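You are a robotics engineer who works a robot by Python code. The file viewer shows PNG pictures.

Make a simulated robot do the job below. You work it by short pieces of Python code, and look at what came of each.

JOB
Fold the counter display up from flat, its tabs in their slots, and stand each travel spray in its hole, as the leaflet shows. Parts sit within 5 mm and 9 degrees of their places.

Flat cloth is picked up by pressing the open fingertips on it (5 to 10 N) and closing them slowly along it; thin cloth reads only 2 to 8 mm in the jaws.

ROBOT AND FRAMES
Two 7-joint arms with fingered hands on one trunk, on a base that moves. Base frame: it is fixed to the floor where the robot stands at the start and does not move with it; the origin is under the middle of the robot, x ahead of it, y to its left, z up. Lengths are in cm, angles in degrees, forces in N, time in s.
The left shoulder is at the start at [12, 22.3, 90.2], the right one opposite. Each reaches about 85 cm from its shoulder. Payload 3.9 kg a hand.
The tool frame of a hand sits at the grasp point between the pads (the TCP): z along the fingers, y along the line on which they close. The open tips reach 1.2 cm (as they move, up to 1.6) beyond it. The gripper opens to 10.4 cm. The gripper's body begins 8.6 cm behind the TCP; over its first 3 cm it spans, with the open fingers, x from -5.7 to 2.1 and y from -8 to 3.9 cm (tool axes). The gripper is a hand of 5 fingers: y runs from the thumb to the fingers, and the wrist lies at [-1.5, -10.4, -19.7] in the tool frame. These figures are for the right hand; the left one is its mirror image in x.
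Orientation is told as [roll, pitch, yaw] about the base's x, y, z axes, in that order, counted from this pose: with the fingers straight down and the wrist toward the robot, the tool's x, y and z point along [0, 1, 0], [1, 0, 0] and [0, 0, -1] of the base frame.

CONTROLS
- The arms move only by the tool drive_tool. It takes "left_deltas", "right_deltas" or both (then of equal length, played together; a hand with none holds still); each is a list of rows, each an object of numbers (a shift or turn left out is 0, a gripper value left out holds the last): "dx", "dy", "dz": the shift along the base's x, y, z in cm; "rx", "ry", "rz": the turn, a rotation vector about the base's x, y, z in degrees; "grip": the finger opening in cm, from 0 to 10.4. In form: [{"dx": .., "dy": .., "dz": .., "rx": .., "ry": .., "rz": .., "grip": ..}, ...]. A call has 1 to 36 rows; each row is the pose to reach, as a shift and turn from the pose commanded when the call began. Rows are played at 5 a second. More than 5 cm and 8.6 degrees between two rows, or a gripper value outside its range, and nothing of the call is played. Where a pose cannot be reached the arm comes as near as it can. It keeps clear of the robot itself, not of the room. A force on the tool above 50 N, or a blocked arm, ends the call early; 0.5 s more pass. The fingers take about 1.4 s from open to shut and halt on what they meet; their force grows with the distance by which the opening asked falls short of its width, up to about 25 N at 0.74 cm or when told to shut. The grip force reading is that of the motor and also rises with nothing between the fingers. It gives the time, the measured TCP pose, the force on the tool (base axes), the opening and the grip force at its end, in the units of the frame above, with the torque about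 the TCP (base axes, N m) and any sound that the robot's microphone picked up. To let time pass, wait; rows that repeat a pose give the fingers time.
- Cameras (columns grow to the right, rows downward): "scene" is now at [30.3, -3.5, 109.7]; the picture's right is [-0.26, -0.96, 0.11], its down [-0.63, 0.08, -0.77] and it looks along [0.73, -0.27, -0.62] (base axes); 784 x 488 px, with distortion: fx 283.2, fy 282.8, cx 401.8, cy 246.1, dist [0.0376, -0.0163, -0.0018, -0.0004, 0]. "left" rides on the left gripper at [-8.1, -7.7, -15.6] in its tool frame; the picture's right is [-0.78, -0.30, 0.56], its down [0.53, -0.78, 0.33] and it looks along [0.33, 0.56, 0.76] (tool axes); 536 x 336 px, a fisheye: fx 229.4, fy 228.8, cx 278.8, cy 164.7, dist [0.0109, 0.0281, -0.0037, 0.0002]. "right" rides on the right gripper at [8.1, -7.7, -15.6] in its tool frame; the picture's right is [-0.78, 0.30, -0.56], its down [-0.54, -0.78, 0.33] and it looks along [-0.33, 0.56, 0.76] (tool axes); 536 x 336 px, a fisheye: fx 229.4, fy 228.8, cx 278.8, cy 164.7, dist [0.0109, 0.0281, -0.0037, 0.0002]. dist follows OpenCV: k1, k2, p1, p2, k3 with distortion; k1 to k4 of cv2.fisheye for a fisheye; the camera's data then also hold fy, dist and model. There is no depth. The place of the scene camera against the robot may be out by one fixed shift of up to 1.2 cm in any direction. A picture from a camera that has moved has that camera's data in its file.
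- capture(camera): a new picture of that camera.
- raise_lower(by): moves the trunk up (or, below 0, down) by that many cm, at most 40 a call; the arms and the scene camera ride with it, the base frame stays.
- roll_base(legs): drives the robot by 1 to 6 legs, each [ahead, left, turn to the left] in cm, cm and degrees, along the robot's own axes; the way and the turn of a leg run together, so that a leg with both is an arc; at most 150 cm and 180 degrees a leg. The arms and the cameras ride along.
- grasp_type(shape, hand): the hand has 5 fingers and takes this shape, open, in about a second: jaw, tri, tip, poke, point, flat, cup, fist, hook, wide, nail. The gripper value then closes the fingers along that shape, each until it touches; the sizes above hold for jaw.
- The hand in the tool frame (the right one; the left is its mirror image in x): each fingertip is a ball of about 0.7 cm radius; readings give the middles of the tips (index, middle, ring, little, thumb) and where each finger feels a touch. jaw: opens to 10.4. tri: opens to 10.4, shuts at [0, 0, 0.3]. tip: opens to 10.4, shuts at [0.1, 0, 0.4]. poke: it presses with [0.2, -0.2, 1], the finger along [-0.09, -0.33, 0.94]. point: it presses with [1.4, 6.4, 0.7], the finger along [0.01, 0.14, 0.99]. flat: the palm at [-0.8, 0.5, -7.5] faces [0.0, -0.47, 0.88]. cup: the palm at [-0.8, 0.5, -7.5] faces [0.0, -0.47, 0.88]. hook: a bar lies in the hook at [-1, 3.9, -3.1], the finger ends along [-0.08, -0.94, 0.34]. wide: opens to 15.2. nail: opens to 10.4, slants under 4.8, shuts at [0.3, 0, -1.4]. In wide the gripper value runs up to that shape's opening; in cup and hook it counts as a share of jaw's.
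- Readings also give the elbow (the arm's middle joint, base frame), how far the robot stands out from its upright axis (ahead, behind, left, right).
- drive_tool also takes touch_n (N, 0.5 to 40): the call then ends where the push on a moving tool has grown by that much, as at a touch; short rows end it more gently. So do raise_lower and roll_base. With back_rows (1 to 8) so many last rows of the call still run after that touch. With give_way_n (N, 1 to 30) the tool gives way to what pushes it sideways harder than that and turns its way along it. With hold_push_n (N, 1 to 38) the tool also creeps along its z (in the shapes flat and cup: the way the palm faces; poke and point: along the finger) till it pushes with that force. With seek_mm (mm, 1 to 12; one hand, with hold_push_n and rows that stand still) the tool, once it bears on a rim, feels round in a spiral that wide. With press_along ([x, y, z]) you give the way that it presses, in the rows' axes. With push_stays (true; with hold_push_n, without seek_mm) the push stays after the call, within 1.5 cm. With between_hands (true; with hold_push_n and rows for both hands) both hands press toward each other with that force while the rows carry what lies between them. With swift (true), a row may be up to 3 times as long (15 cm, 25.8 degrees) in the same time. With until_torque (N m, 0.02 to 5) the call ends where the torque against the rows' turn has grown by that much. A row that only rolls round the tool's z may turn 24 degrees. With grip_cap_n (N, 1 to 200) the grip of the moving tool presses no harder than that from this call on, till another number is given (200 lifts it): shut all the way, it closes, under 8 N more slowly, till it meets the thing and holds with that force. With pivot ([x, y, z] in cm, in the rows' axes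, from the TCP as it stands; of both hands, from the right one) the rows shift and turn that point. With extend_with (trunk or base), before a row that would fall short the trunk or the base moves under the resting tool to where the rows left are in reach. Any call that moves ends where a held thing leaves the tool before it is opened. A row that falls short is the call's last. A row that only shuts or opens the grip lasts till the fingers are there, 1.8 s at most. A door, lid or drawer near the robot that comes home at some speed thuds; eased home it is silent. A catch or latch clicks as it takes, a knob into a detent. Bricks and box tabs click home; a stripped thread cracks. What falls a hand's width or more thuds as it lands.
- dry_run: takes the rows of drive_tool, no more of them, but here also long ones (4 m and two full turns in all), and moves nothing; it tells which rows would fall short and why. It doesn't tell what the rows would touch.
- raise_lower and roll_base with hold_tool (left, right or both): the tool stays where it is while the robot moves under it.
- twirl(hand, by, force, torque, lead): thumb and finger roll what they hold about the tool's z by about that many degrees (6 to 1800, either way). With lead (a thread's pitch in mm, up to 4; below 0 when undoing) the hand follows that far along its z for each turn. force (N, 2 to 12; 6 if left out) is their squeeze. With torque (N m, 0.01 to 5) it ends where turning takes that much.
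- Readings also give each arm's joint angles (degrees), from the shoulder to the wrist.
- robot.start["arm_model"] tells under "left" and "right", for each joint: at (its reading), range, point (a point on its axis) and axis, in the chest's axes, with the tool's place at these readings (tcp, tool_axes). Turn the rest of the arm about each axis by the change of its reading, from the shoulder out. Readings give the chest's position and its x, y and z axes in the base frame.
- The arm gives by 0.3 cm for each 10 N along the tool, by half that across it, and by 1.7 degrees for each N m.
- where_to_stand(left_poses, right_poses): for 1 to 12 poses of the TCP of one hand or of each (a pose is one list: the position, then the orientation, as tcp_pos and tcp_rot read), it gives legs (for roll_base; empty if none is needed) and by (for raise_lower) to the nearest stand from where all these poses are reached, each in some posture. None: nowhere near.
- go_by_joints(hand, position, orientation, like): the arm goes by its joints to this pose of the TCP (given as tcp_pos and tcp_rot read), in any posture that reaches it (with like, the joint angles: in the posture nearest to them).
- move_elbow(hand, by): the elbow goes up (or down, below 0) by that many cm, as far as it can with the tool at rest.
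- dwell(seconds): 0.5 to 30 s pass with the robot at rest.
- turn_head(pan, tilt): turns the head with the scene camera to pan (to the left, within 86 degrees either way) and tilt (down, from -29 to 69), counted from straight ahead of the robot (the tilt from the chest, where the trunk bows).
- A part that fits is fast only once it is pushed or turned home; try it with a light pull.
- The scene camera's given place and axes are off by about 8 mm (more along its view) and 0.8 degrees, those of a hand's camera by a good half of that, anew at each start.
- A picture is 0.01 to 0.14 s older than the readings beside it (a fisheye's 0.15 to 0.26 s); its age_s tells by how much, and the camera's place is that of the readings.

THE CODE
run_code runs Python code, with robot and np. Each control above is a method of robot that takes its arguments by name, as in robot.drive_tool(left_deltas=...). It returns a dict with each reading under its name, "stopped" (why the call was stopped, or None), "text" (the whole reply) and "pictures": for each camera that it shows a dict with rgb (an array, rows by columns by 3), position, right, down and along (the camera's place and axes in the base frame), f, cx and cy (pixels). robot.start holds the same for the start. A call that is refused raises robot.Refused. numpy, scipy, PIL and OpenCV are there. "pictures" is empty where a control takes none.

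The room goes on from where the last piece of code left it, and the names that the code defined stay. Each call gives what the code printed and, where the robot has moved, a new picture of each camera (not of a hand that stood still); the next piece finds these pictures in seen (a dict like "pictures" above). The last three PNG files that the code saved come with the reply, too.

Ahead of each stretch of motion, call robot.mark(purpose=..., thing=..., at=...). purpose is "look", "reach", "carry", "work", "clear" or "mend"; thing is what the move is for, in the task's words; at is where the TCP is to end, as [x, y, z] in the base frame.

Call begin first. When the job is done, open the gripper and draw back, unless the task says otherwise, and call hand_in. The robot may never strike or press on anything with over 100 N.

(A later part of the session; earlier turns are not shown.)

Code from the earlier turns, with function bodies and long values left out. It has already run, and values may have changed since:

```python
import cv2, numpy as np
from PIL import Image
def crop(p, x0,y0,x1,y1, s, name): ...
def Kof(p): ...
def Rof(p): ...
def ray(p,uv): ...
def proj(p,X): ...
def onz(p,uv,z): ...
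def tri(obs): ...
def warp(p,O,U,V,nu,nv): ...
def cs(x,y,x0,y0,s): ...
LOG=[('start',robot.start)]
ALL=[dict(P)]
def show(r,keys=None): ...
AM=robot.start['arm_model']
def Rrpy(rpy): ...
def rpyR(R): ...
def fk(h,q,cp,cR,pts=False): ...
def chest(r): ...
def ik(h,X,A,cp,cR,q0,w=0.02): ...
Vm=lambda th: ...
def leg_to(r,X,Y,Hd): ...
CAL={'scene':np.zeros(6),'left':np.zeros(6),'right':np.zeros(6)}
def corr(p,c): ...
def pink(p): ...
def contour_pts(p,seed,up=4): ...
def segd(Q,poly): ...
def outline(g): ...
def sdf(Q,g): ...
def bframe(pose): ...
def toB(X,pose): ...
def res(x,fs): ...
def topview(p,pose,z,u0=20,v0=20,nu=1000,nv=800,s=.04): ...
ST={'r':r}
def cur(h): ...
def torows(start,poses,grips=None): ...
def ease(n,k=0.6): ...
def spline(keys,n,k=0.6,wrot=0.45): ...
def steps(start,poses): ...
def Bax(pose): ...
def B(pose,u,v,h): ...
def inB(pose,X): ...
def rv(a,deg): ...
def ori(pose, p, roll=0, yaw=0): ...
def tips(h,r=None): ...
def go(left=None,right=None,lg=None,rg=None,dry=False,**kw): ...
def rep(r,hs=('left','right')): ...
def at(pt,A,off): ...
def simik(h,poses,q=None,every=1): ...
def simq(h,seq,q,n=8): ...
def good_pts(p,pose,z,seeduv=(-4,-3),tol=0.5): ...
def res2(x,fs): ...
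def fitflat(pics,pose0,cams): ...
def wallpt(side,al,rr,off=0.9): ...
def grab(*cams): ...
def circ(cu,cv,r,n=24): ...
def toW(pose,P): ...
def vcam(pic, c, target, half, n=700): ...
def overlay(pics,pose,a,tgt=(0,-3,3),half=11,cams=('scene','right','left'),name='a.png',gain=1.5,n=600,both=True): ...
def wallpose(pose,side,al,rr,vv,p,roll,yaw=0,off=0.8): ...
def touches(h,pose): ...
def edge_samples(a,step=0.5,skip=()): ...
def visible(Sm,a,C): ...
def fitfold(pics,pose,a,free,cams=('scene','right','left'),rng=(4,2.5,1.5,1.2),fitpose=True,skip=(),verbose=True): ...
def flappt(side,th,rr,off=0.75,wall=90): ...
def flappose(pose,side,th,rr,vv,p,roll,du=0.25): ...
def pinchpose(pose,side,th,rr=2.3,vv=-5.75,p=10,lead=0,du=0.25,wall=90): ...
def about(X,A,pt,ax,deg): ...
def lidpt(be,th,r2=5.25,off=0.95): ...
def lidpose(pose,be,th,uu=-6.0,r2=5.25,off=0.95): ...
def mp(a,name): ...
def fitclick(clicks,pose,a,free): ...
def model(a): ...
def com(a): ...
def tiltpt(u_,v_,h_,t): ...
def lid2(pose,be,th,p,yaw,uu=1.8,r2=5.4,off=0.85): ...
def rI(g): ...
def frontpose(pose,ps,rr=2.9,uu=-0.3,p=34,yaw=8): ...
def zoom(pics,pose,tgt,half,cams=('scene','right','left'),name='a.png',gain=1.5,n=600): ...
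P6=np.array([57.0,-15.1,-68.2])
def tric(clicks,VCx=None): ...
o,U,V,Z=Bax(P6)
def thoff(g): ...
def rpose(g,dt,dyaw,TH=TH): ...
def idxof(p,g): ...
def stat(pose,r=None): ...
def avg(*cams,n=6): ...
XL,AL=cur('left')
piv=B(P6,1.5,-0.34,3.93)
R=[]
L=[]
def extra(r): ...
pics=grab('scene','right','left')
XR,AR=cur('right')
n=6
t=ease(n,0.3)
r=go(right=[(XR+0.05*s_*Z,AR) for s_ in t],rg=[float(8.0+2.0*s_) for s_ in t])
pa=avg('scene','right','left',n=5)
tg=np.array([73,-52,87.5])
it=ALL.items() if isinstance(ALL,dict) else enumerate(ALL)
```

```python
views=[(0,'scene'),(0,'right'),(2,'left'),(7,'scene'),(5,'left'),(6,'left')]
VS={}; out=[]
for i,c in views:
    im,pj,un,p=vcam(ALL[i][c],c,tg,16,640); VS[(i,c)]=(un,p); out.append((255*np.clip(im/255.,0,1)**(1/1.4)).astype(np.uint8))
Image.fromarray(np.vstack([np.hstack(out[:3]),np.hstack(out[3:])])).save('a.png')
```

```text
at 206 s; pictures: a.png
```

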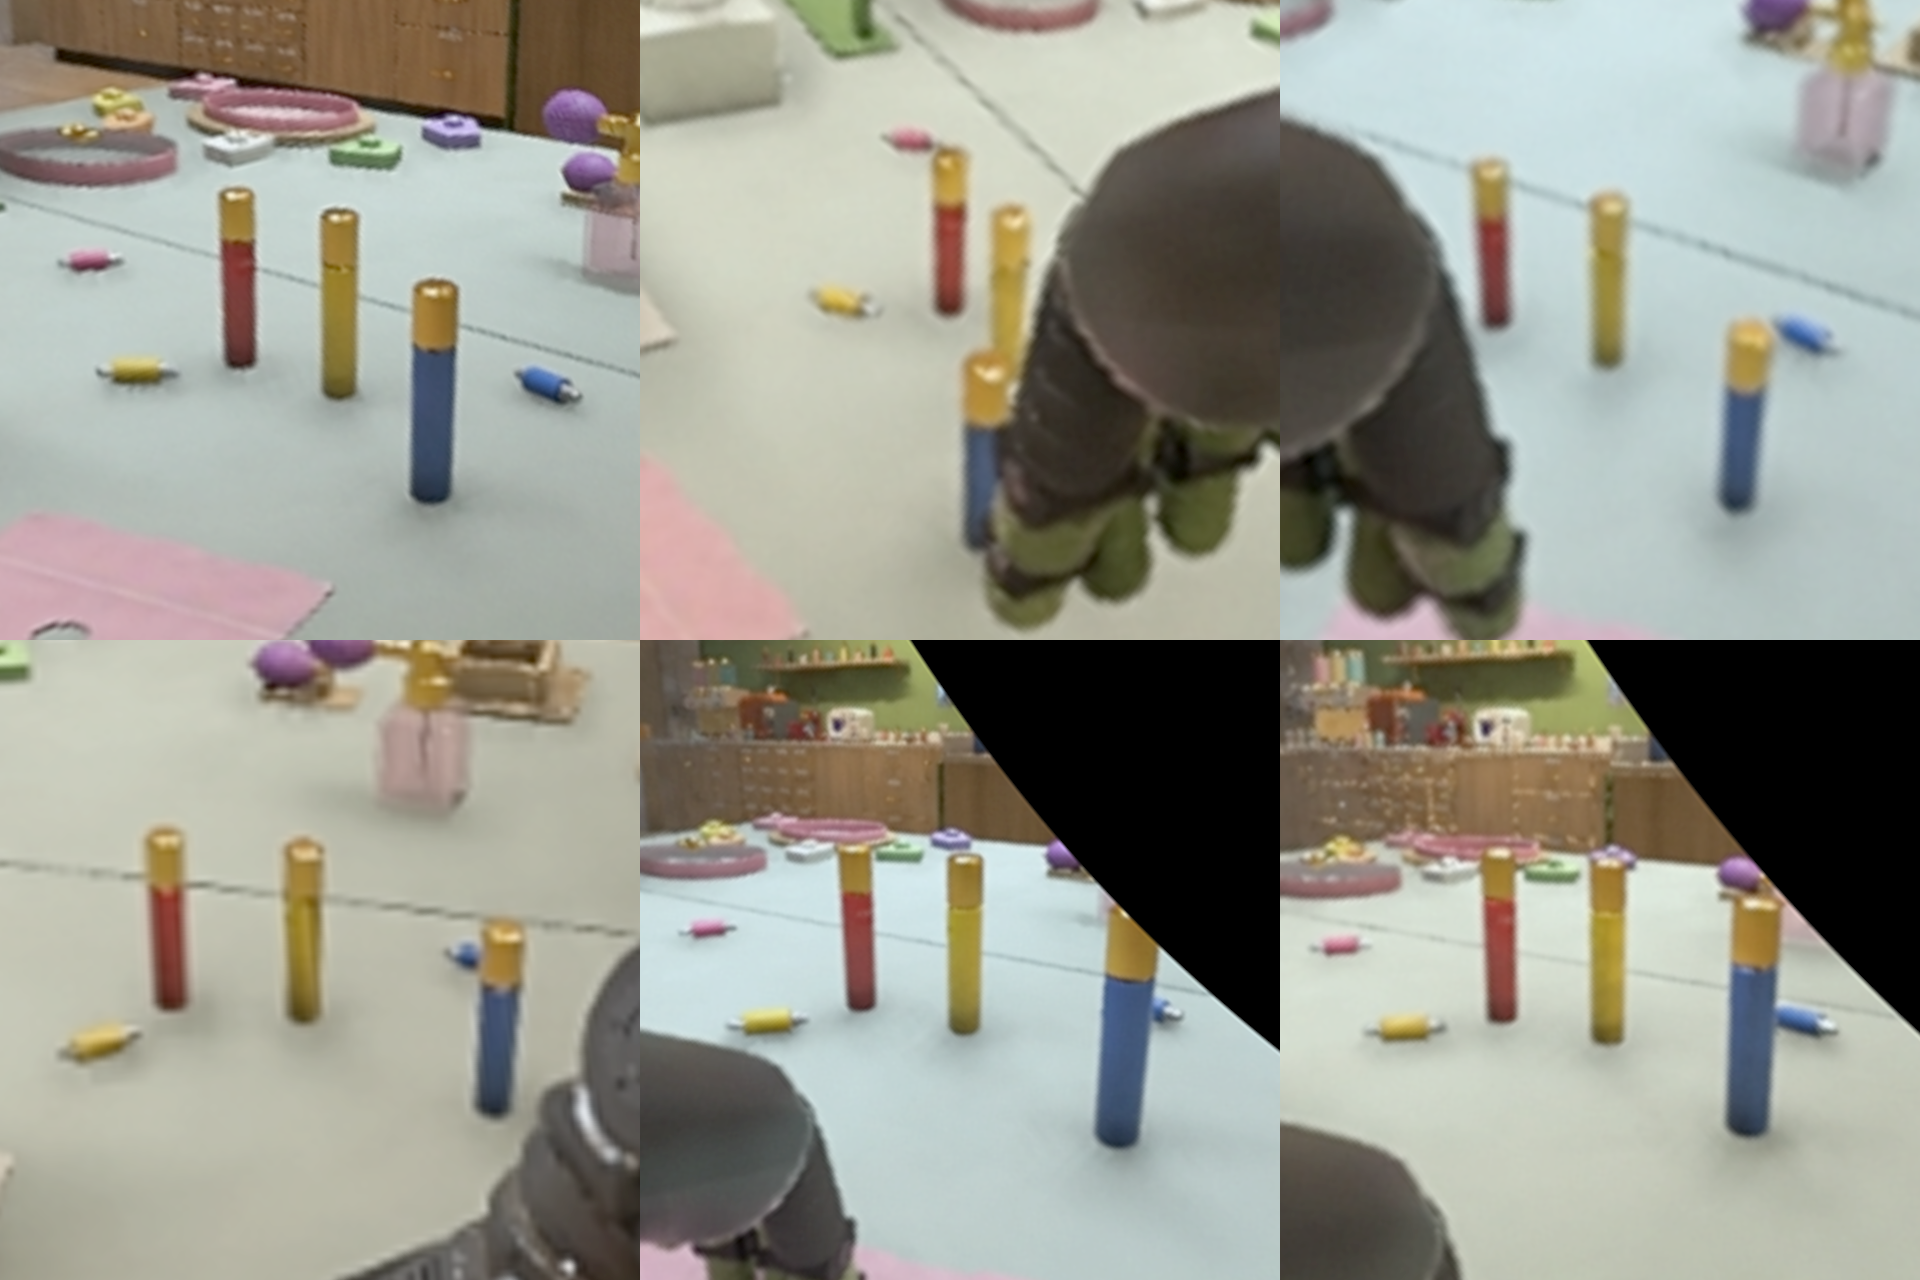

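```python
off={views[k]:((k%3)*640,(k//3)*640) for k in range(6)}
cl={'red':{'top':[(0,237,192),(1,949,156),(2,1490,166),(3,165,836),(4,855,848),(5,1498,852)],'bot':[(0,240,359),(1,950,307),(2,1495,317),(3,170,1001),(4,860,1004),(5,1501,1016)]},
'yellow':{'top':[(0,339,214),(1,1011,214),(2,1610,201),(3,303,847),(4,965,857),(5,1608,862)],'bot':[(0,339,390),(2,1608,357),(3,303,1013),(4,963,1027),(5,1607,1037)]},
'blue':{'top':[(0,436,287),(1,987,363),(2,1751,331),(3,503,930),(5,1757,900)],'bot':[(0,431,492),(2,1737,499),(3,493,1105),(4,1117,1136),(5,1748,1126)]}}
for k,d in cl.items():
    for w,L_ in d.items():
        X,e=tric([(views[i],(x-off[views[i]][0],y-off[views[i]][1])) for i,x,y in L_],VS); print(k,w,X.round(2),e)
for nm,L_ in {'ybit':[(0,137,371),(1,843,301),(3,100,1042),(4,767,1021),(5,1405,1027)],'bbit':[(0,548,385),(2,1805,334),(5,1803,1021)]}.items():
    X,e=tric([(views[i],(x-off[views[i]][0],y-off[views[i]][1])) for i,x,y in L_],VS); print(nm,X.round(2),e)
```

```text
red top [ 81.93 -55.23  91.94] [0.06, 0.09, 0.23, 0.08, 0.02, 0.06]
red bot [ 82.13 -55.31  82.08] [0.02, 0.17, 0.28, 0.15, 0.07, 0.06]
yellow top [ 74.73 -55.52  91.94] [0.1, 0.06, 0.17, 0.05, 0.05, 0.08]
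yellow bot [ 74.84 -55.62  82.07] [0.05, 0.16, 0.1, 0.07, 0.06]
blue top [ 63.58 -49.14  91.97] [0.08, 0.02, 0.1, 0.03, 0.04]
blue bot [ 63.62 -49.26  82.02] [0.11, 0.09, 0.01, 0.08, 0.08]
ybit [ 84.01 -49.29  82.73] [0.09, 0.08, 0.08, 0.08, 0.07]
bbit [ 66.3  -62.92  82.51] [0.06, 0.07, 0.12]
at 206 s; pictures: none, as the robot has not moved
```

```python
SP={'red':np.array([82.0,-55.25]),'yellow':np.array([74.8,-55.55]),'blue':np.array([63.6,-49.2])}
def orth(pic,c,pose,h,u0,u1,v0,v1,ppc=80,gain=1.5):
    o,U,V,Z=Bax(pose); p=corr(pic,CAL[c])
    W=int((u1-u0)*ppc); H=int((v1-v0)*ppc)
    im=warp(p,B(pose,u1,v1,h),-U/ppc,-V/ppc,W,H).copy()
    im=(255*np.clip(im/255.,0,1)**(1/gain)).astype(np.uint8)
    return im
im=orth(pa['right'],'right',P6,4.45,-9.5,3.5,-9.5,2,ppc=110)
Image.fromarray(im).save('a.png')
print(inB(P6,corr(pa['right'],CAL['right'])['position']))
```

```text
[-6.71  0.87 18.31]
at 206 s; pictures: a.png
```

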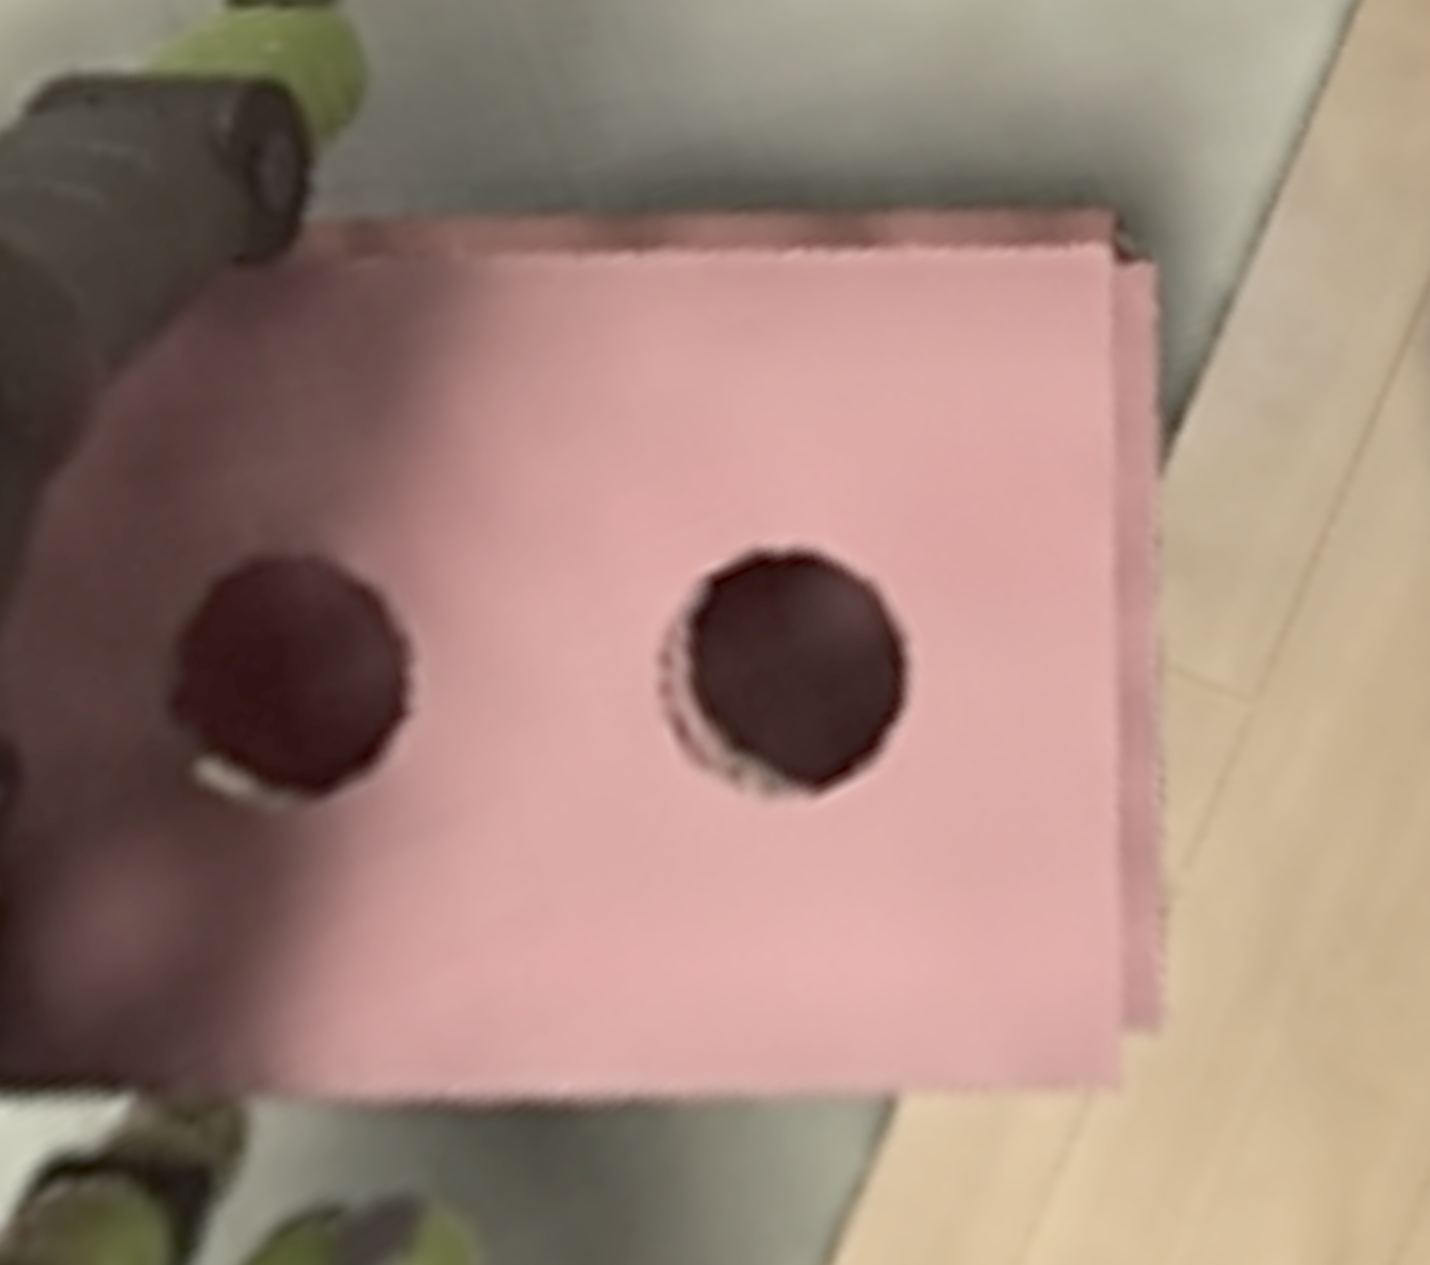

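```python
cM=B(P6,0.845,-4.15,0); Q1=np.array([cM[0],cM[1],-67.4]); Q2=np.array([63.2,-19.5,15.3]); print(Q1)
HU={'red':4.48,'yellow':0,'blue':-4.48}
for h in('left','right'): print(h,np.array(AM[h]['range']).tolist())
cp,cR=chest(ST['r']); q=np.array(ST['r']['right_joint angles']); print(fk('right',q,cp,cR,True)[2].round(1))
for yg,yi in[(-60,-45),(-45,-30),(-30,-10),(-75,-75)]:
    poses=[]
    for k in SP:
        poses+= [[*SP[k],90.8,0,0,yg],[*SP[k],96,0,0,yg]]
        H=B(Q2,HU[k],0,0); poses+=[[H[0],H[1],91,0,0,yi],[H[0],H[1],97,0,0,yi]]
    w=robot.where_to_stand(right_poses=[[float(x) for x in p] for p in poses]); print(yg,yi,w['text'])
for k,q_ in LOG:
    if k!='drive': print(k,q_.get('robot x, y, heading'),q_.get('chest position'),q_.get('trunk travel left (down, up)'),q_.get('stands out'))
print(robot.start.get('chest position'),robot.start.get('chest axes'),robot.start.get('trunk travel left (down, up)'),robot.start.get('stands out'))
```

```text
[ 61.17 -14.34 -67.4 ]
left [[-66.0, 170.0], [-23.0, 147.0], [-147.0, 147.0], [2.0, 144.0], [-164.0, 164.0], [-115.0, 115.0], [-172.0, 172.0]]
right [[-66.0, 170.0], [-23.0, 147.0], [-147.0, 147.0], [2.0, 144.0], [-164.0, 164.0], [-115.0, 115.0], [-172.0, 172.0]]
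[[ 36.9  33.7 114.1]
 [ 30.   32.4 114.1]
 [ 29.9  22.7 115.2]
 [ 31.2  -0.3 117. ]
 [ 37.6  -7.1 113.8]
 [ 53.2 -17.9 105.8]
 [ 56.1 -17.4 101.2]]
-60 -45 legs: [[30.0, 30.0, 0.0], [0.0, 0.0, 15.0]]
by: -20.0
-45 -30 legs: [[45.0, 45.0, 0.0]]
by: 0.0
-30 -10 legs: [[37.5, 37.5, 0.0], [0.0, 0.0, 15.0]]
by: 0.0
-75 -75 legs: [[30.0, 37.5, 0.0], [0.0, 0.0, 15.0]]
by: -20.0
start [0.33, -0.04, 0.0] [8.52, -0.13, 91.79] [-5.4, 33.7] [57.5, 45.7, 28.1, 55.2]
raise [0.33, -0.04, 0.0] [-0.88, -0.26, 113.76] [-25.4, 13.7] [57.4, 39.3, 29.7, 60.7]
stand [50.86, 39.14, -79.7] [50.78, 40.13, 113.78] [-25.3, 13.9] [57.5, 39.3, 29.6, 60.7]
[8.52, -0.13, 91.79] [[0.9202, 0.0008, -0.3914], [0.0, 1.0, 0.0021], [0.3914, -0.0019, 0.9202]] [-5.4, 33.7] [57.5, 45.7, 28.1, 55.2]
at 208 s; pictures: scene
```

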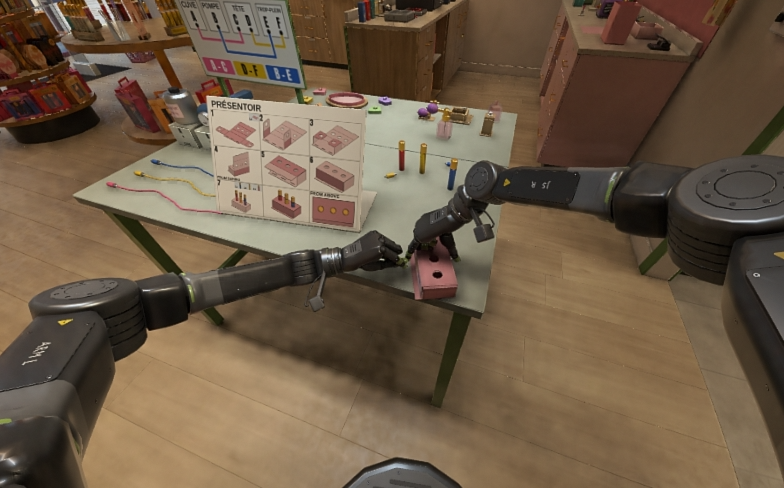

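```python
Q2=np.array([63.4,-21.0,15.3])
def chest_at(x,y,hd,dz=0):
    r=ST['r']; cp0,cR0=chest(r); x0,y0,h0=r['robot x, y, heading']; Rz=rv([0,0,1],hd-h0)
    return np.array([x,y,0])+Rz@(cp0-[x0,y0,0])+[0,0,dz],Rz@cR0
def P_(x,y,z,yaw,roll=0,pitch=0): return (np.array([x,y,z],float),Rrpy([roll,pitch,yaw]))
def test(stand,yg,yi):
    cp_,cR_=chest_at(*stand); q=np.array([90,35,-100,90,-20,60,60.]); out=[]
    for k in SP:
        H=B(Q2,HU[k],0,0)
        for nm,p in[('g',P_(*SP[k],90.8,yg[k])),('hov',P_(H[0],H[1],97,yi)),('in',P_(H[0],H[1],91,yi))]:
            q,e=ik('right',*p,cp_,cR_,q); print('  ',k,nm,q.round(0),round(e,2),'elbow',fk('right',q,cp_,cR_,True)[2][3].round(0))
for st in[(76,19,-60),(72,19,-52)]:
    print(st); test(st,{'red':-58,'yellow':-62,'blue':-55},-35)
```

```text
(76, 19, -60)
   red g [  96.   43. -101.   64.   81.  -47.   26.] 0.01 elbow [ 53. -27. 115.]
   red hov [ 120.   97. -107.  144.   83.  -64.   24.] 2.01 elbow [ 29.  -9. 113.]
   red in [ 131.  100. -133.  144.   68.  -57.   25.] 1.96 elbow [ 29.  -8. 110.]
   yellow g [ 107.   50. -119.   71.   88.  -40.   28.] 0.0 elbow [ 49. -25. 118.]
   yellow hov [ 118.  109. -102.  144.   87.  -66.   13.] 0.68 elbow [ 27.  -4. 110.]
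   yellow in [ 119.  111. -119.  144.   74.  -58.   11.] 0.61 elbow [ 27.  -2. 109.]
   blue g [ 110.   74. -116.   90.   86.  -43.   14.] 0.0 elbow [ 37. -19. 116.]
   blue hov [112. 116. -96. 141.  93. -66.   1.] 0.0 elbow [ 26.   1. 110.]
   blue in [ 108.  118. -108.  141.   82.  -55.   -1.] 0.0 elbow [ 26.   2. 110.]
(72, 19, -52)
   red g [  96.   51. -101.   70.   75.  -49.   33.] 0.0 elbow [ 51. -29. 115.]
   red hov [ 135.  100. -118.  144.   82.  -71.   29.] 3.78 elbow [ 30. -15. 111.]
   red in [ 150.  110. -147.  144.   67.  -68.   25.] 3.76 elbow [ 30. -13. 105.]
   yellow g [ 115.   57. -131.   77.   85.  -38.   37.] 0.0 elbow [ 47. -28. 120.]
   yellow hov [ 140.  115. -116.  144.   86.  -79.   16.] 2.74 elbow [ 28.  -9. 105.]
   yellow in [ 165.  140. -140.  144.   68.  -96.    2.] 2.68 elbow [35. -5. 91.]
   blue g [ 134.   81. -141.   96.   81.  -42.   22.] 0.0 elbow [ 35. -21. 117.]
   blue hov [ 136.  125. -108.  144.   88.  -82.    5.] 1.03 elbow [ 27.  -4. 102.]
   blue in [ 143.  136. -124.  144.   76.  -82.   -2.] 0.95 elbow [29. -1. 97.]
at 208 s; pictures: none, as the robot has not moved
```

```python
for st,yi in[((70,24,-63),-30),((66,24,-60),-25),((68,22,-68),-30)]:
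    print(st); test(st,{'red':-55,'yellow':-58,'blue':-50},yi)
```

```text
(70, 24, -63)
   red g [  93.    9. -134.    7.  -37.   48.  165.] 0.28 elbow [ 64. -19. 112.]
   red hov [ 147.   73. -147.  120.  -69.   41.  172.] 7.56 elbow [ 28.  -9. 122.]
   red in [ 136.   75. -147.  121.  -76.   33.  172.] 7.49 elbow [ 28. -10. 119.]
   yellow g [ 104.   22. -144.   35.  -36.   36.  172.] 0.0 elbow [ 56. -21. 118.]
   yellow hov [ 153.   87. -147.  123.  -78.   52.  172.] 5.78 elbow [ 24.  -6. 116.]
   yellow in [ 142.   90. -147.  124.  -86.   43.  172.] 5.42 elbow [ 24.  -5. 114.]
   blue g [ 117.   48. -141.   70.  -57.   30.  172.] 0.0 elbow [ 41. -18. 122.]
   blue hov [  4. 125. -16. 131. -64.  21. 172.] 0.01 elbow [ 29.  -2. 132.]
   blue in [-13. 132. -17. 130. -66.   1. 172.] 0.0 elbow [ 34.  -7. 134.]
(66, 24, -60)
   red g [ 90.  10. -89.   8.  95. -49.  -9.] 0.64 elbow [ 62. -19. 112.]
   red hov [ 95.  74. -85. 133.  78. -60.  28.] 0.0 elbow [ 27. -14. 115.]
   red in [ 87.  74. -90. 133.  66. -53.  31.] 0.0 elbow [ 27. -14. 113.]
   yellow g [ 88.  28. -82.  34.  80. -52.   5.] 0.01 elbow [ 52. -22. 111.]
   yellow hov [ 90.  82. -80. 133.  83. -59.  18.] 0.0 elbow [ 24. -11. 114.]
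   yellow in [ 83.  82. -86. 132.  73. -50.  20.] 0.0 elbow [ 24. -11. 113.]
   blue g [ 85.  57. -83.  72.  82. -52.   6.] 0.0 elbow [ 36. -19. 111.]
   blue hov [ 89.  90. -79. 131.  90. -57.   7.] 0.0 elbow [ 21.  -7. 114.]
   blue in [ 82.  90. -86. 131.  81. -47.   8.] 0.0 elbow [ 21.  -7. 114.]
(68, 22, -68)
   red g [  92.    1. -118.    7.  124.  -47.  -10.] 0.95 elbow [ 62. -19. 112.]
   red hov [ 114.   65. -106.  133.   76.  -54.   37.] 0.0 elbow [ 28. -13. 119.]
   red in [ 105.   64. -110.  133.   63.  -49.   41.] 0.0 elbow [ 28. -14. 117.]
   yellow g [ 91.  19. -91.  31.  89. -50.   3.] 0.01 elbow [ 53. -21. 112.]
   yellow hov [ 96.  75. -87. 133.  80. -59.  24.] 0.0 elbow [ 24. -10. 115.]
   yellow in [ 89.  75. -92. 133.  69. -52.  27.] 0.0 elbow [ 24. -10. 113.]
   blue g [ 88.  48. -86.  70.  84. -51.   5.] 0.0 elbow [ 36. -19. 112.]
   blue hov [ 92.  83. -82. 132.  86. -58.  13.] 0.0 elbow [ 21.  -7. 114.]
   blue in [ 85.  83. -88. 131.  76. -49.  15.] 0.0 elbow [ 21.  -7. 113.]
at 208 s; pictures: none, as the robot has not moved
```

```python
cp,cR=chest(ST['r']); XR,AR=cur('right'); XL,AL=cur('left')
o,U,V,Z=Bax(Q1)
qc=np.array(ST['r']['right_joint angles'])
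Xa=XR+[-1.0,-0.3,6.5]
qa,e=ik('right',Xa,AR,cp,cR,qc); print(qa.round(),e)
Rend=P_(28,-15,102,-72)
qb,e=ik('right',*Rend,cp,cR,np.array([90,45,-85,80,80,-50,10.])); print(qb.round(),e)
for s_ in np.linspace(0,1,9):
    X,A,ps=fk('right',qa+(qb-qa)*s_,cp,cR,True); print(round(s_,2),X.round(1),np.round(rpyR(A)),'cam',(X+A@[8.1,-7.7,-15.6]).round(0),'wrist',ps[5].round(0))
print(test((69,22,-60),{'red':-55,'yellow':-58,'blue':-50},-30))
```

```text
[ 107.   14. -120.   65.  -36.   52.  115.] 7.591571547726507e-05
[ 98.  72. -81. 110.  77. -70.  33.] 0.0007229542965994953
0.0 [ 60.6 -15.6  91.6] [-3.  4. 13.] cam [ 52.  -9. 107.] wrist [ 52. -18. 112.]
0.12 [ 64.1 -17.6  96.5] [ -9. -17.   7.] cam [ 51.  -9. 108.] wrist [ 48. -18. 112.]
0.25 [ 64.  -21.5 102.5] [-12. -33.  -4.] cam [ 51.  -9. 110.] wrist [ 45. -17. 113.]
0.38 [ 60.  -26.  107.2] [-11. -43. -20.] cam [ 50. -11. 112.] wrist [ 41. -17. 114.]
0.5 [ 53.5 -29.5 109.5] [ -5. -46. -41.] cam [ 47. -12. 114.] wrist [ 37. -15. 116.]
0.62 [ 45.8 -30.5 109.1] [  1. -41. -59.] cam [ 44. -13. 116.] wrist [ 34. -14. 117.]
0.75 [ 38.6 -28.2 106.8] [  2. -30. -70.] cam [ 41. -12. 117.] wrist [ 30. -11. 119.]
0.88 [ 32.7 -22.9 104.1] [  1. -16. -74.] cam [ 37. -10. 117.] wrist [ 26.  -9. 120.]
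1.0 [ 28. -15. 102.] [  0.   0. -72.] cam [ 33.  -5. 118.] wrist [ 23.  -6. 122.]
   red g [ 93.  26. -97.  38.  89. -48.  10.] 0.02 elbow [ 56. -24. 113.]
   red hov [100.  80. -91. 140.  75. -61.  34.] 0.0 elbow [ 28. -14. 115.]
   red in [ 92.  80. -97. 140.  62. -54.  38.] 0.0 elbow [ 28. -14. 114.]
   yellow g [ 89.  38. -88.  51.  79. -51.  14.] 0.0 elbow [ 49. -24. 112.]
   yellow hov [ 94.  90. -83. 139.  82. -59.  23.] 0.0 elbow [ 24. -10. 114.]
   yellow in [ 86.  90. -91. 139.  69. -50.  26.] 0.0 elbow [ 24. -10. 114.]
   blue g [ 87.  63. -87.  79.  83. -50.   8.] 0.0 elbow [ 35. -20. 112.]
   blue hov [ 91.  98. -82. 137.  89. -57.  10.] 0.0 elbow [ 22.  -5. 115.]
   blue in [ 85.  98. -90. 136.  77. -47.  12.] 0.0 elbow [ 22.  -5. 115.]
None
at 208 s; pictures: none, as the robot has not moved
```

```python
Q2=np.array([63.6,-22.0,15.3])
XR,AR=cur('right'); XL,AL=cur('left')
Xa=XR+[-1.5,-0.5,8.5]
R=spline([(XR,AR),(XR+[-0.15,-0.05,3.5],AR),(Xa,AR)],7,0.6)
L=spline([(XL,AL),(XL-2.0*V+2.0*Z,AL)],7,0.6)
robot.mark(purpose='clear',thing='counter display',at=[28.,-15.,102.])
r=go(right=R,left=L,rg=[10,10,10,10,9,8,7.],lg=[0.3,0.8,1.3,1.8,2.2,2.4,2.5],grip_cap_n=5)
stat(P6); extra(r)
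if not r['stopped']:
    r=robot.go_by_joints(hand='right',position=[28.,-15.,102.],orientation=[0.,0.,-72.],like=[float(x) for x in qb]); ST['r']=r; LOG.append(('joints',r))
    rep(r,('right',))
pa=avg('scene','left',n=4); zoom(pa,Q1,(0,0,2.5),10,('scene','left'),name='a.png',n=800)
```

```text
t 209.6 stopped None []
left idx [  0.49 -11.3    6.72] th [  0.29 -13.47   3.51] F [ 0.4 -0.6  0.7] w 2.28 gf 0.1 touch []
right idx [ 2.51 -6.74 10.64] th [ 1.28  1.54 11.35] F [ 1.1 -0.5 -0.5] w 6.77 gf 0.0 touch []
['t: 209.6']
t 213.5 stopped: None
  right_tcp_pos [27.91, -14.99, 101.96]
  right_tcp_rot [0.1, 0.0, -72.2]
  right_ft_force [0.5, 0.5, 0.4]
  right_moment [0.01, 0.0, -0.02]
  right_width 6.88
  right_grip_force 0.1
  right_shape tip
  right_fingertips [[0.01, 4.08, 0.43], [-0.85, -0.44, -4.7], [-2.61, -0.75, -5.66], [-3.61, -0.74, -6.1], [0.01, -4.32, 0.32]]
  right_joint angles [98.1, 71.7, -79.9, 110.8, 76.3, -71.3, 33.6]
  right_elbow [2.05, 15.02, 114.87]
at 213 s; pictures: scene, right, left, a.png
```

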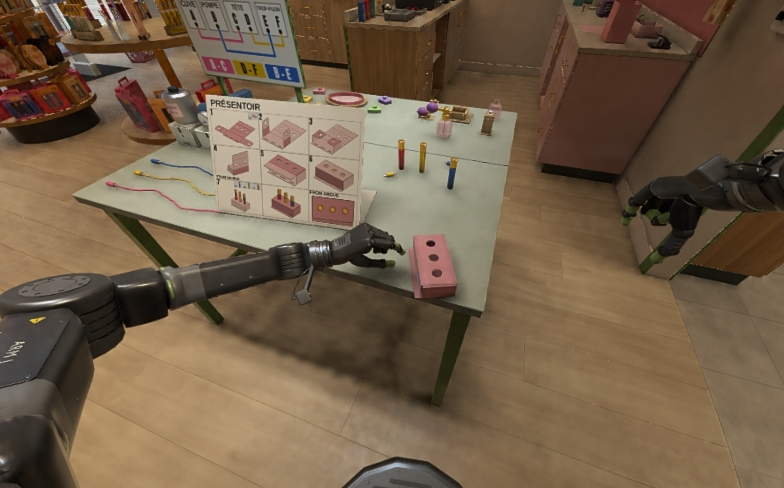

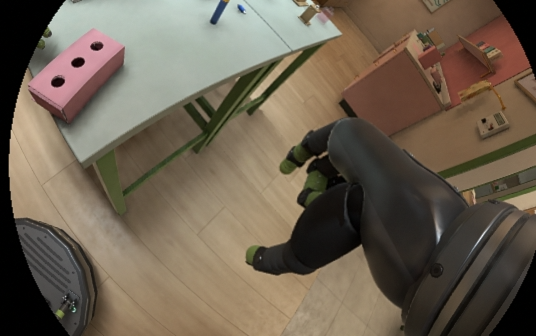

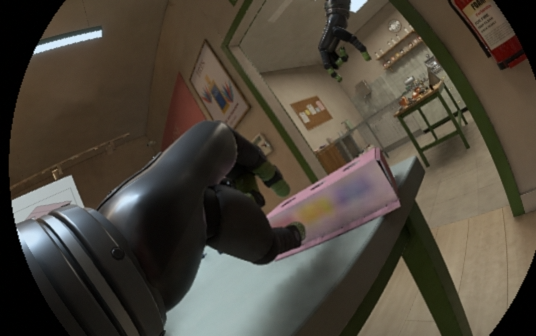

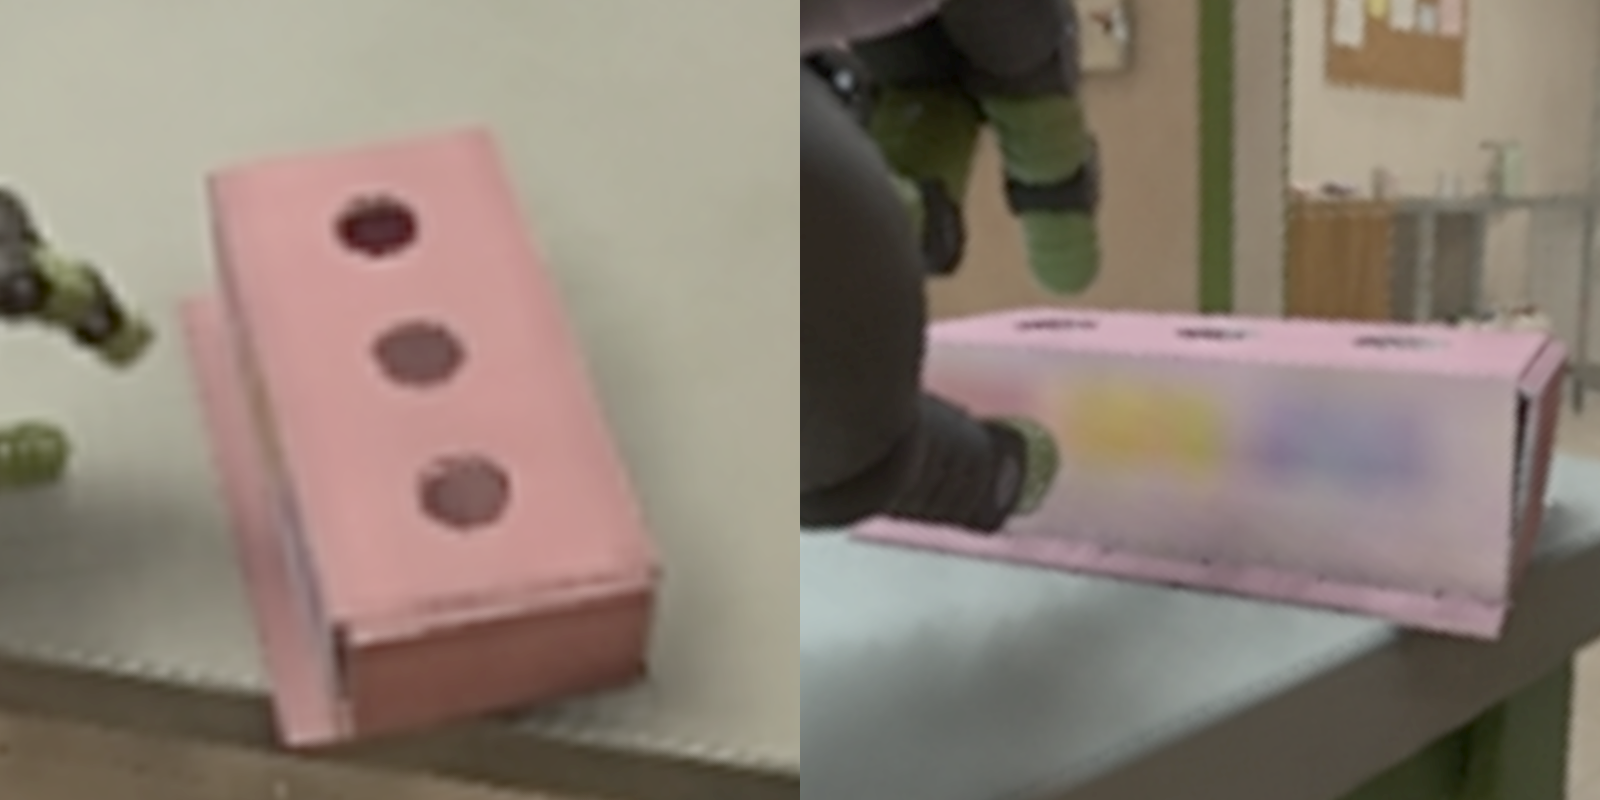

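```python
XL,AL=cur('left'); cp,cR=chest(ST['r'])
yawV=lambda Q:Q[2]-90
def LQ(Q,u,v,h,pitch=0,dy=0): return (B(Q,u,v,h),Rrpy([0,pitch,yawV(Q)+dy]))
print(inB(Q1,XL),rpyR(AL))
keys=[(XL,AL),LQ(Q1,-0.3,-6.0,8.6,-36,4),LQ(Q1,0,-1.8,9.2,-13,1),LQ(Q1,0,-0.1,6.6,-1),LQ(Q1,0,0,3.35)]
n=15; L=spline(keys,n,0.6); t=ease(n,0.6)
gs=[float(g) for g in np.interp(t,[0,.15,.6,1],[2.5,3.5,10.2,10.2])]
for (X,A),g in zip(L,gs): print(round(g,1),'idx',inB(Q1,X+A@[0,g/2+.65,.3]).round(1),'th',inB(Q1,X+A@[0,-g/2-.65,.3]).round(1),'curl',inB(Q1,X+A@[1.5,2,-2.5]).round(1))
print(steps((XL,AL),L))
q=simik('left',L,every=5)
def Qmix(s): return Q1+(Q2-Q1)*s
q=simik('left',[LQ(Qmix(s),0,0,3.9) for s in np.linspace(0,1,9)],q=q,every=2)
r=go(left=L,lg=gs,dry=True)
```

```text
[-0.42 -8.64  5.3 ] [  -0.2  -56.5 -150.2]
2.7 idx [-0.2 -7.   7.2] th [-0.5 -9.3  4. ] curl [ 1.  -9.4  8.9]
3.0 idx [-0.2 -6.5  7.9] th [-0.5 -9.2  4.5] curl [ 1.  -8.9  9.5]
3.4 idx [-0.2 -5.8  8.7] th [-0.5 -9.   5.2] curl [ 1.1 -8.3 10.3]
4.4 idx [-0.2 -4.8  9.6] th [-0.5 -8.9  5.7] curl [ 1.1 -7.4 11.1]
5.6 idx [-0.1 -3.5 10.3] th [-0.5 -8.9  6.1] curl [ 1.2 -6.5 11.6]
6.8 idx [-0.  -2.  10.7] th [-0.5 -8.8  6.2] curl [ 1.2 -5.4 11.9]
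8.1 idx [ 0.  -0.3 10.9] th [-0.4 -8.6  6.5] curl [ 1.3 -4.1 12.1]
9.4 idx [ 0.1  1.5 10.8] th [-0.3 -8.3  6.8] curl [ 1.4 -2.7 12.2]
10.2 idx [ 0.1  3.1 10.6] th [-0.2 -7.9  7.2] curl [ 1.5 -1.4 12.2]
10.2 idx [ 0.1  4.1 10.1] th [-0.1 -7.2  7.7] curl [ 1.5 -0.2 12. ]
10.2 idx [0.1 5.  8.8] th [-0.  -6.4  7.4] curl [ 1.5  0.9 11.1]
10.2 idx [0.  5.6 7.1] th [-0.  -5.9  6.6] curl [1.5 1.7 9.7]
10.2 idx [-0.   5.7  5.7] th [-0.  -5.8  5.5] curl [1.5 1.9 8.4]
10.2 idx [-0.   5.7  4.2] th [ 0.  -5.8  4.2] curl [1.5 2.  7. ]
10.2 idx [0.  5.7 3. ] th [ 0.  -5.8  3. ] curl [1.5 2.  5.8]
(np.float64(1.4006493481836273), np.float64(5.470282715267664))
4 [  89.   45. -109.   89.    7.   29.   70.] 0.0 [ 99.78  20.65 111.05]
9 [ 115.   21. -136.   82.    1.   28.   98.] 0.0 [ 89.39  13.41 123.65]
14 [ 113.    8. -144.   73.   -1.   29.  106.] 0.0 [ 82.58  10.26 122.86]
1 [ 116.    6. -147.   76.    1.   22.  115.] 0.0 [ 81.96  10.54 124.25]
3 [ 117.    5. -147.   79.  -37.   11.  169.] 0.0 [ 81.25  10.62 124.96]
4 [ 115.    5. -147.   74.  -33.   14.  172.] 2.8 [ 81.1   10.21 123.94]
5 [ 112.    5. -147.   68.  -28.   17.  172.] 5.95 [ 81.2    9.8  122.55]
6 [ 110.    5. -147.   63.  -23.   18.  172.] 9.23 [ 81.53   9.48 121.01]
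7 [ 107.    7. -147.   60.  -18.   16.  172.] 12.58 [ 82.25   9.37 119.59]
8 [ 106.    9. -147.   63.  -11.    7.  172.] 15.86 [ 83.77   9.67 118.76]
every row is in reach
left fingertips at the last pose, as now bent (base frame): [[59.4, -15.0, 85.2], [61.8, -15.1, 90.3], [62.8, -16.4, 91.2], [63.3, -17.5, 91.8], [63.0, -13.6, 85.3]]
at 213 s; pictures: scene
```

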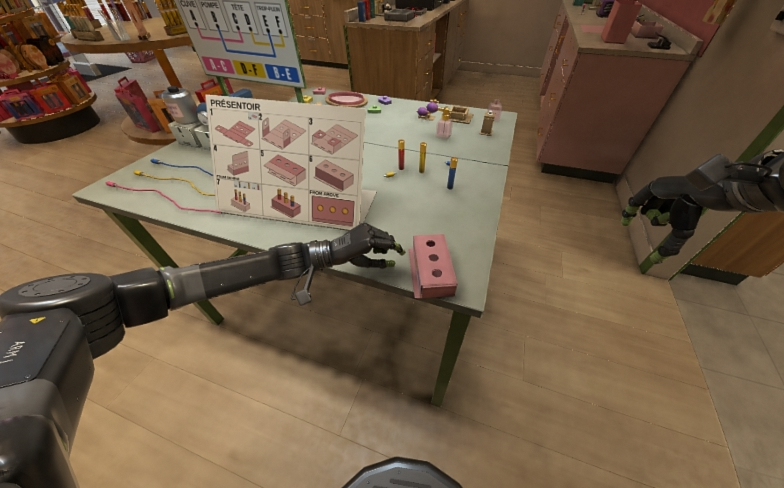

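```python
print(ST['r']['left_joint angles'])
qe,e=ik('left',*LQ(Q2,0,0,3.9),cp,cR,np.array([85,25,-90,70,90,-50,10.])); print(qe.round(),e)
q=simik('left',[LQ(Qmix(s),0,0,3.9) for s in np.linspace(1,0,9)],q=qe,every=1)
qpre,e=ik('left',*LQ(Q1,0,-0.3,8.5),cp,cR,q); print(qpre.round(),e)
q0=np.array(ST['r']['left_joint angles'])
for s_ in np.linspace(0,1,9):
    X,A,ps=fk('left',q0+(qpre-q0)*s_,cp,cR,True); print(round(s_,2),inB(Q1,X).round(1),np.round(rpyR(A)),'cam',(X+A@[-8.1,-7.7,-15.6]).round(0),'wrist',ps[5].round(0))
```

```text
[65.0, 47.7, -89.9, 81.9, 18.3, 42.0, 48.5]
[ 88.  11. -96.  70.  51. -68.  74.] 0.0012966861793607272
0 [ 88.  11. -96.  70.  51. -68.  74.] 0.0 [ 83.7    9.43 110.29]
1 [ 88.  14. -96.  74.  53. -63.  66.] 0.0 [ 85.62  10.1  110.35]
2 [ 88.  17. -96.  77.  56. -57.  56.] 0.0 [ 87.21  10.77 110.37]
3 [ 88.  20. -96.  79.  61. -52.  44.] 0.0 [ 88.47  11.37 110.32]
4 [ 88.  22. -95.  80.  68. -49.  30.] 0.0 [ 89.4   11.88 110.13]
5 [ 87.  23. -93.  79.  76. -47.  14.] 0.0 [ 89.99  12.27 109.67]
6 [ 85.  23. -90.  78.  84. -48.  -2.] 0.0 [ 90.22  12.52 108.92]
7 [ 83.  23. -87.  76.  92. -51. -19.] 0.0 [ 90.08  12.59 108.08]
8 [ 82.  22. -84.  73.  98. -55. -33.] 0.0 [ 89.58  12.47 107.37]
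[ 86.  23. -83.  76. 100. -59. -31.] 5.961971831118204e-05
0.0 [-0.5 -8.7  5.4] [  -0.  -57. -150.] cam [80.  5. 90.] wrist [89. -1. 90.]
0.12 [ 5.2 -6.8  6.8] [   5.  -55. -143.] cam [77.  1. 91.] wrist [87. -3. 92.]
0.25 [ 9.6 -5.7  7.4] [   8.  -50. -137.] cam [75. -3. 93.] wrist [85. -5. 94.]
0.38 [12.2 -4.9  7.3] [  10.  -43. -132.] cam [73. -5. 94.] wrist [83. -7. 97.]
0.5 [12.9 -4.   6.8] [  11.  -34. -130.] cam [71. -7. 96.] wrist [81. -8. 99.]
0.62 [11.8 -3.   6.3] [  10.  -25. -131.] cam [69. -7. 98.] wrist [ 79.  -9. 102.]
0.75 [ 9.  -1.9  6.2] [   8.  -15. -136.] cam [ 67.  -7. 100.] wrist [ 76. -10. 105.]
0.88 [ 4.9 -0.9  6.9] [   5.   -6. -145.] cam [ 66.  -5. 103.] wrist [ 74. -11. 108.]
1.0 [ 0.  -0.3  8.5] [   0.   -0. -157.] cam [ 65.  -4. 106.] wrist [ 72. -12. 110.]
at 213 s; pictures: none, as the robot has not moved
```

```python
def jpath(h,q0,q1,Q,g,n=11):
    for s_ in np.linspace(0,1,n):
        X,A,ps=fk(h,q0+(q1-q0)*s_,cp,cR,True); sg=-1 if h=='left' else 1
        print(round(s_,2),'tcp',X.round(1),'th',inB(Q,X+A@[0,-g/2-.65,.3]).round(1),'little',(X+A@[-sg*5,2,-3]).round(0),'cam',(X+A@[sg*8.1,-7.7,-15.6]).round(0))
for hh,pt,dy,seed in[(12,-15,10,[86,23,-83,76,90,-45,-20]),(12,-25,20,[80,30,-83,76,80,-35,-10])]:
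    pre=LQ(Q1,1.0,-3.0,hh,pt,dy); qpre,e=ik('left',*pre,cp,cR,np.array(seed,float)); print(qpre.round(),e); jpath('left',q0,qpre,Q1,2.3,9)
```

```text
[ 82.  36. -78.  88.  99. -45. -24.] 0.00024929535907250276
0.0 tcp [ 69.  -10.5  87.6] th [-0.6 -9.4  3.8] little [ 73. -14.  91.] cam [80.  5. 90.]
0.12 tcp [ 69.8 -15.5  89.8] th [ 4.2 -8.2  6. ] little [ 74. -18.  93.] cam [78.  2. 92.]
0.25 tcp [ 70.6 -19.2  91.3] th [ 7.9 -7.6  7.5] little [ 75. -22.  95.] cam [76. -1. 94.]
0.38 tcp [ 71.2 -21.6  92. ] th [10.2 -7.3  8.3] little [ 76. -24.  96.] cam [74. -3. 96.]
0.5 tcp [ 71.1 -22.6  92.2] th [10.9 -7.   8.6] little [ 75. -25.  96.] cam [73. -4. 98.]
0.62 tcp [ 70.2 -22.3  92.3] th [10.2 -6.5  8.8] little [ 74. -25.  96.] cam [ 72.  -5. 100.]
0.75 tcp [ 68.6 -20.6  92.4] th [ 8.1 -5.8  9.1] little [ 72. -24.  96.] cam [ 71.  -4. 102.]
0.88 tcp [ 66.6 -17.9  93. ] th [ 4.8 -5.1  9.9] little [ 69. -22.  97.] cam [ 70.  -3. 105.]
1.0 tcp [ 64.3 -14.1  94.2] th [ 0.7 -4.6 11.2] little [ 66. -19.  98.] cam [ 70.  -1. 107.]
[ 78.  42. -79.  98.  83. -30.  -6.] 0.00037250078563338214
0.0 tcp [ 69.  -10.5  87.6] th [-0.6 -9.4  3.8] little [ 73. -14.  91.] cam [80.  5. 90.]
0.12 tcp [ 69.1 -14.1  89.8] th [ 2.7 -8.1  5.9] little [ 73. -17.  93.] cam [78.  3. 92.]
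0.25 tcp [ 69.3 -16.8  91.5] th [ 5.2 -7.3  7.6] little [ 74. -19.  95.] cam [76.  1. 94.]
0.38 tcp [ 69.4 -18.7  92.6] th [ 6.8 -6.7  8.8] little [ 74. -21.  96.] cam [74. -0. 96.]
0.5 tcp [ 69.1 -19.6  93.2] th [ 7.4 -6.2  9.5] little [ 74. -22.  97.] cam [73. -1. 98.]
0.62 tcp [ 68.4 -19.6  93.6] th [ 7.1 -5.7  9.9] little [ 73. -22.  97.] cam [ 72.  -2. 100.]
0.75 tcp [ 67.3 -18.6  93.7] th [ 5.8 -5.1 10.2] little [ 71. -22.  97.] cam [ 70.  -1. 101.]
0.88 tcp [ 65.9 -16.8  93.9] th [ 3.5 -4.7 10.5] little [ 69. -20.  98.] cam [ 70.  -0. 103.]
1.0 tcp [ 64.3 -14.1  94.2] th [ 0.5 -4.4 11. ] little [ 67. -18.  98.] cam [ 69.   1. 105.]
at 213 s; pictures: none, as the robot has not moved
```

```python
G=LQ(Q1,0,0,3.35)
robot.mark(purpose='reach',thing='counter display',at=[float(x) for x in G[0]])
r=robot.go_by_joints(hand='left',position=[float(x) for x in pre[0]],orientation=[float(x) for x in rpyR(pre[1])],like=[float(x) for x in qpre]); ST['r']=r; LOG.append(('joints',r))
print(r['stopped'],r['left_joint angles'],r['left_tcp_pos'],r['left_tcp_rot'])
XL,AL=cur('left')
keys=[(XL,AL),LQ(Q1,0.2,-0.6,9.0,-7,5),LQ(Q1,0,0,6.3,0,0),G]
n=11; L=spline(keys,n,0.6); t=ease(n,0.6)
gs=[float(g) for g in np.interp(np.arange(1,n+1),[0,6,n],[2.5,10.2,10.2])]
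for (X,A),g in zip(L,gs): print(round(g,1),'idx',inB(Q1,X+A@[0,g/2+.65,.3]).round(1),'th',inB(Q1,X+A@[0,-g/2-.65,.3]).round(1))
print(steps((XL,AL),L))
d=go(left=L,lg=gs,dry=True)
if not r['stopped'] and 'every row is in reach' in d['text'] and r['left_joint angles'][5]<0:
    r=go(left=L,lg=gs); stat(Q1); print(r['left_joint angles'])
pa=avg('scene','left',n=4); zoom(pa,Q1,(0,0,3.5),10,('scene','left'),name='a.png',n=800)
```

```text
None [76.0, 41.8, -76.5, 98.4, 82.5, -31.3, -6.0] [64.31, -14.11, 94.24] [-0.1, -25.0, -137.3]
3.8 idx [ 1.7 -0.4 12.8] th [ 0.2 -4.8 10.7]
5.1 idx [ 1.7  0.5 12.7] th [-0.  -5.1 10.4]
6.3 idx [ 1.6  1.6 12.5] th [-0.2 -5.4 10. ]
7.6 idx [ 1.4  2.7 11.9] th [-0.3 -5.7  9.5]
8.9 idx [ 1.2  3.8 11. ] th [-0.4 -6.   8.9]
10.2 idx [0.9 4.9 9.9] th [-0.4 -6.4  8.2]
10.2 idx [0.5 5.4 8.6] th [-0.2 -6.1  7.6]
10.2 idx [0.1 5.7 6.9] th [-0.1 -5.8  6.5]
10.2 idx [-0.   5.8  5.3] th [ 0.  -5.8  5.3]
10.2 idx [-0.   5.8  4. ] th [ 0.  -5.8  4. ]
10.2 idx [-0.   5.8  3. ] th [ 0.  -5.8  3. ]
(np.float64(1.4141179610605548), np.float64(4.552327213181633))
every row is in reach
left fingertips at the last pose, as now bent (base frame): [[59.4, -15.0, 85.1], [61.8, -15.1, 90.2], [62.8, -16.4, 91.1], [63.3, -17.4, 91.7], [63.0, -13.6, 85.2]]
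t 219.0 stopped None []
left idx [-0.12  5.46  2.97] th [-0.05 -5.92  3.09] F [ 1.3 -0.5  0.3] w 9.7 gf 0.0 touch []
right idx [-8.11 31.26 19.32] th [-16.48  30.56  19.43] F [ 0.9  0.  -0.3] w 6.88 gf 0.1 touch []
[79.2, 22.2, -81.4, 73.8, 95.5, -56.7, -33.4]
at 219 s; pictures: scene, left, a.png
```

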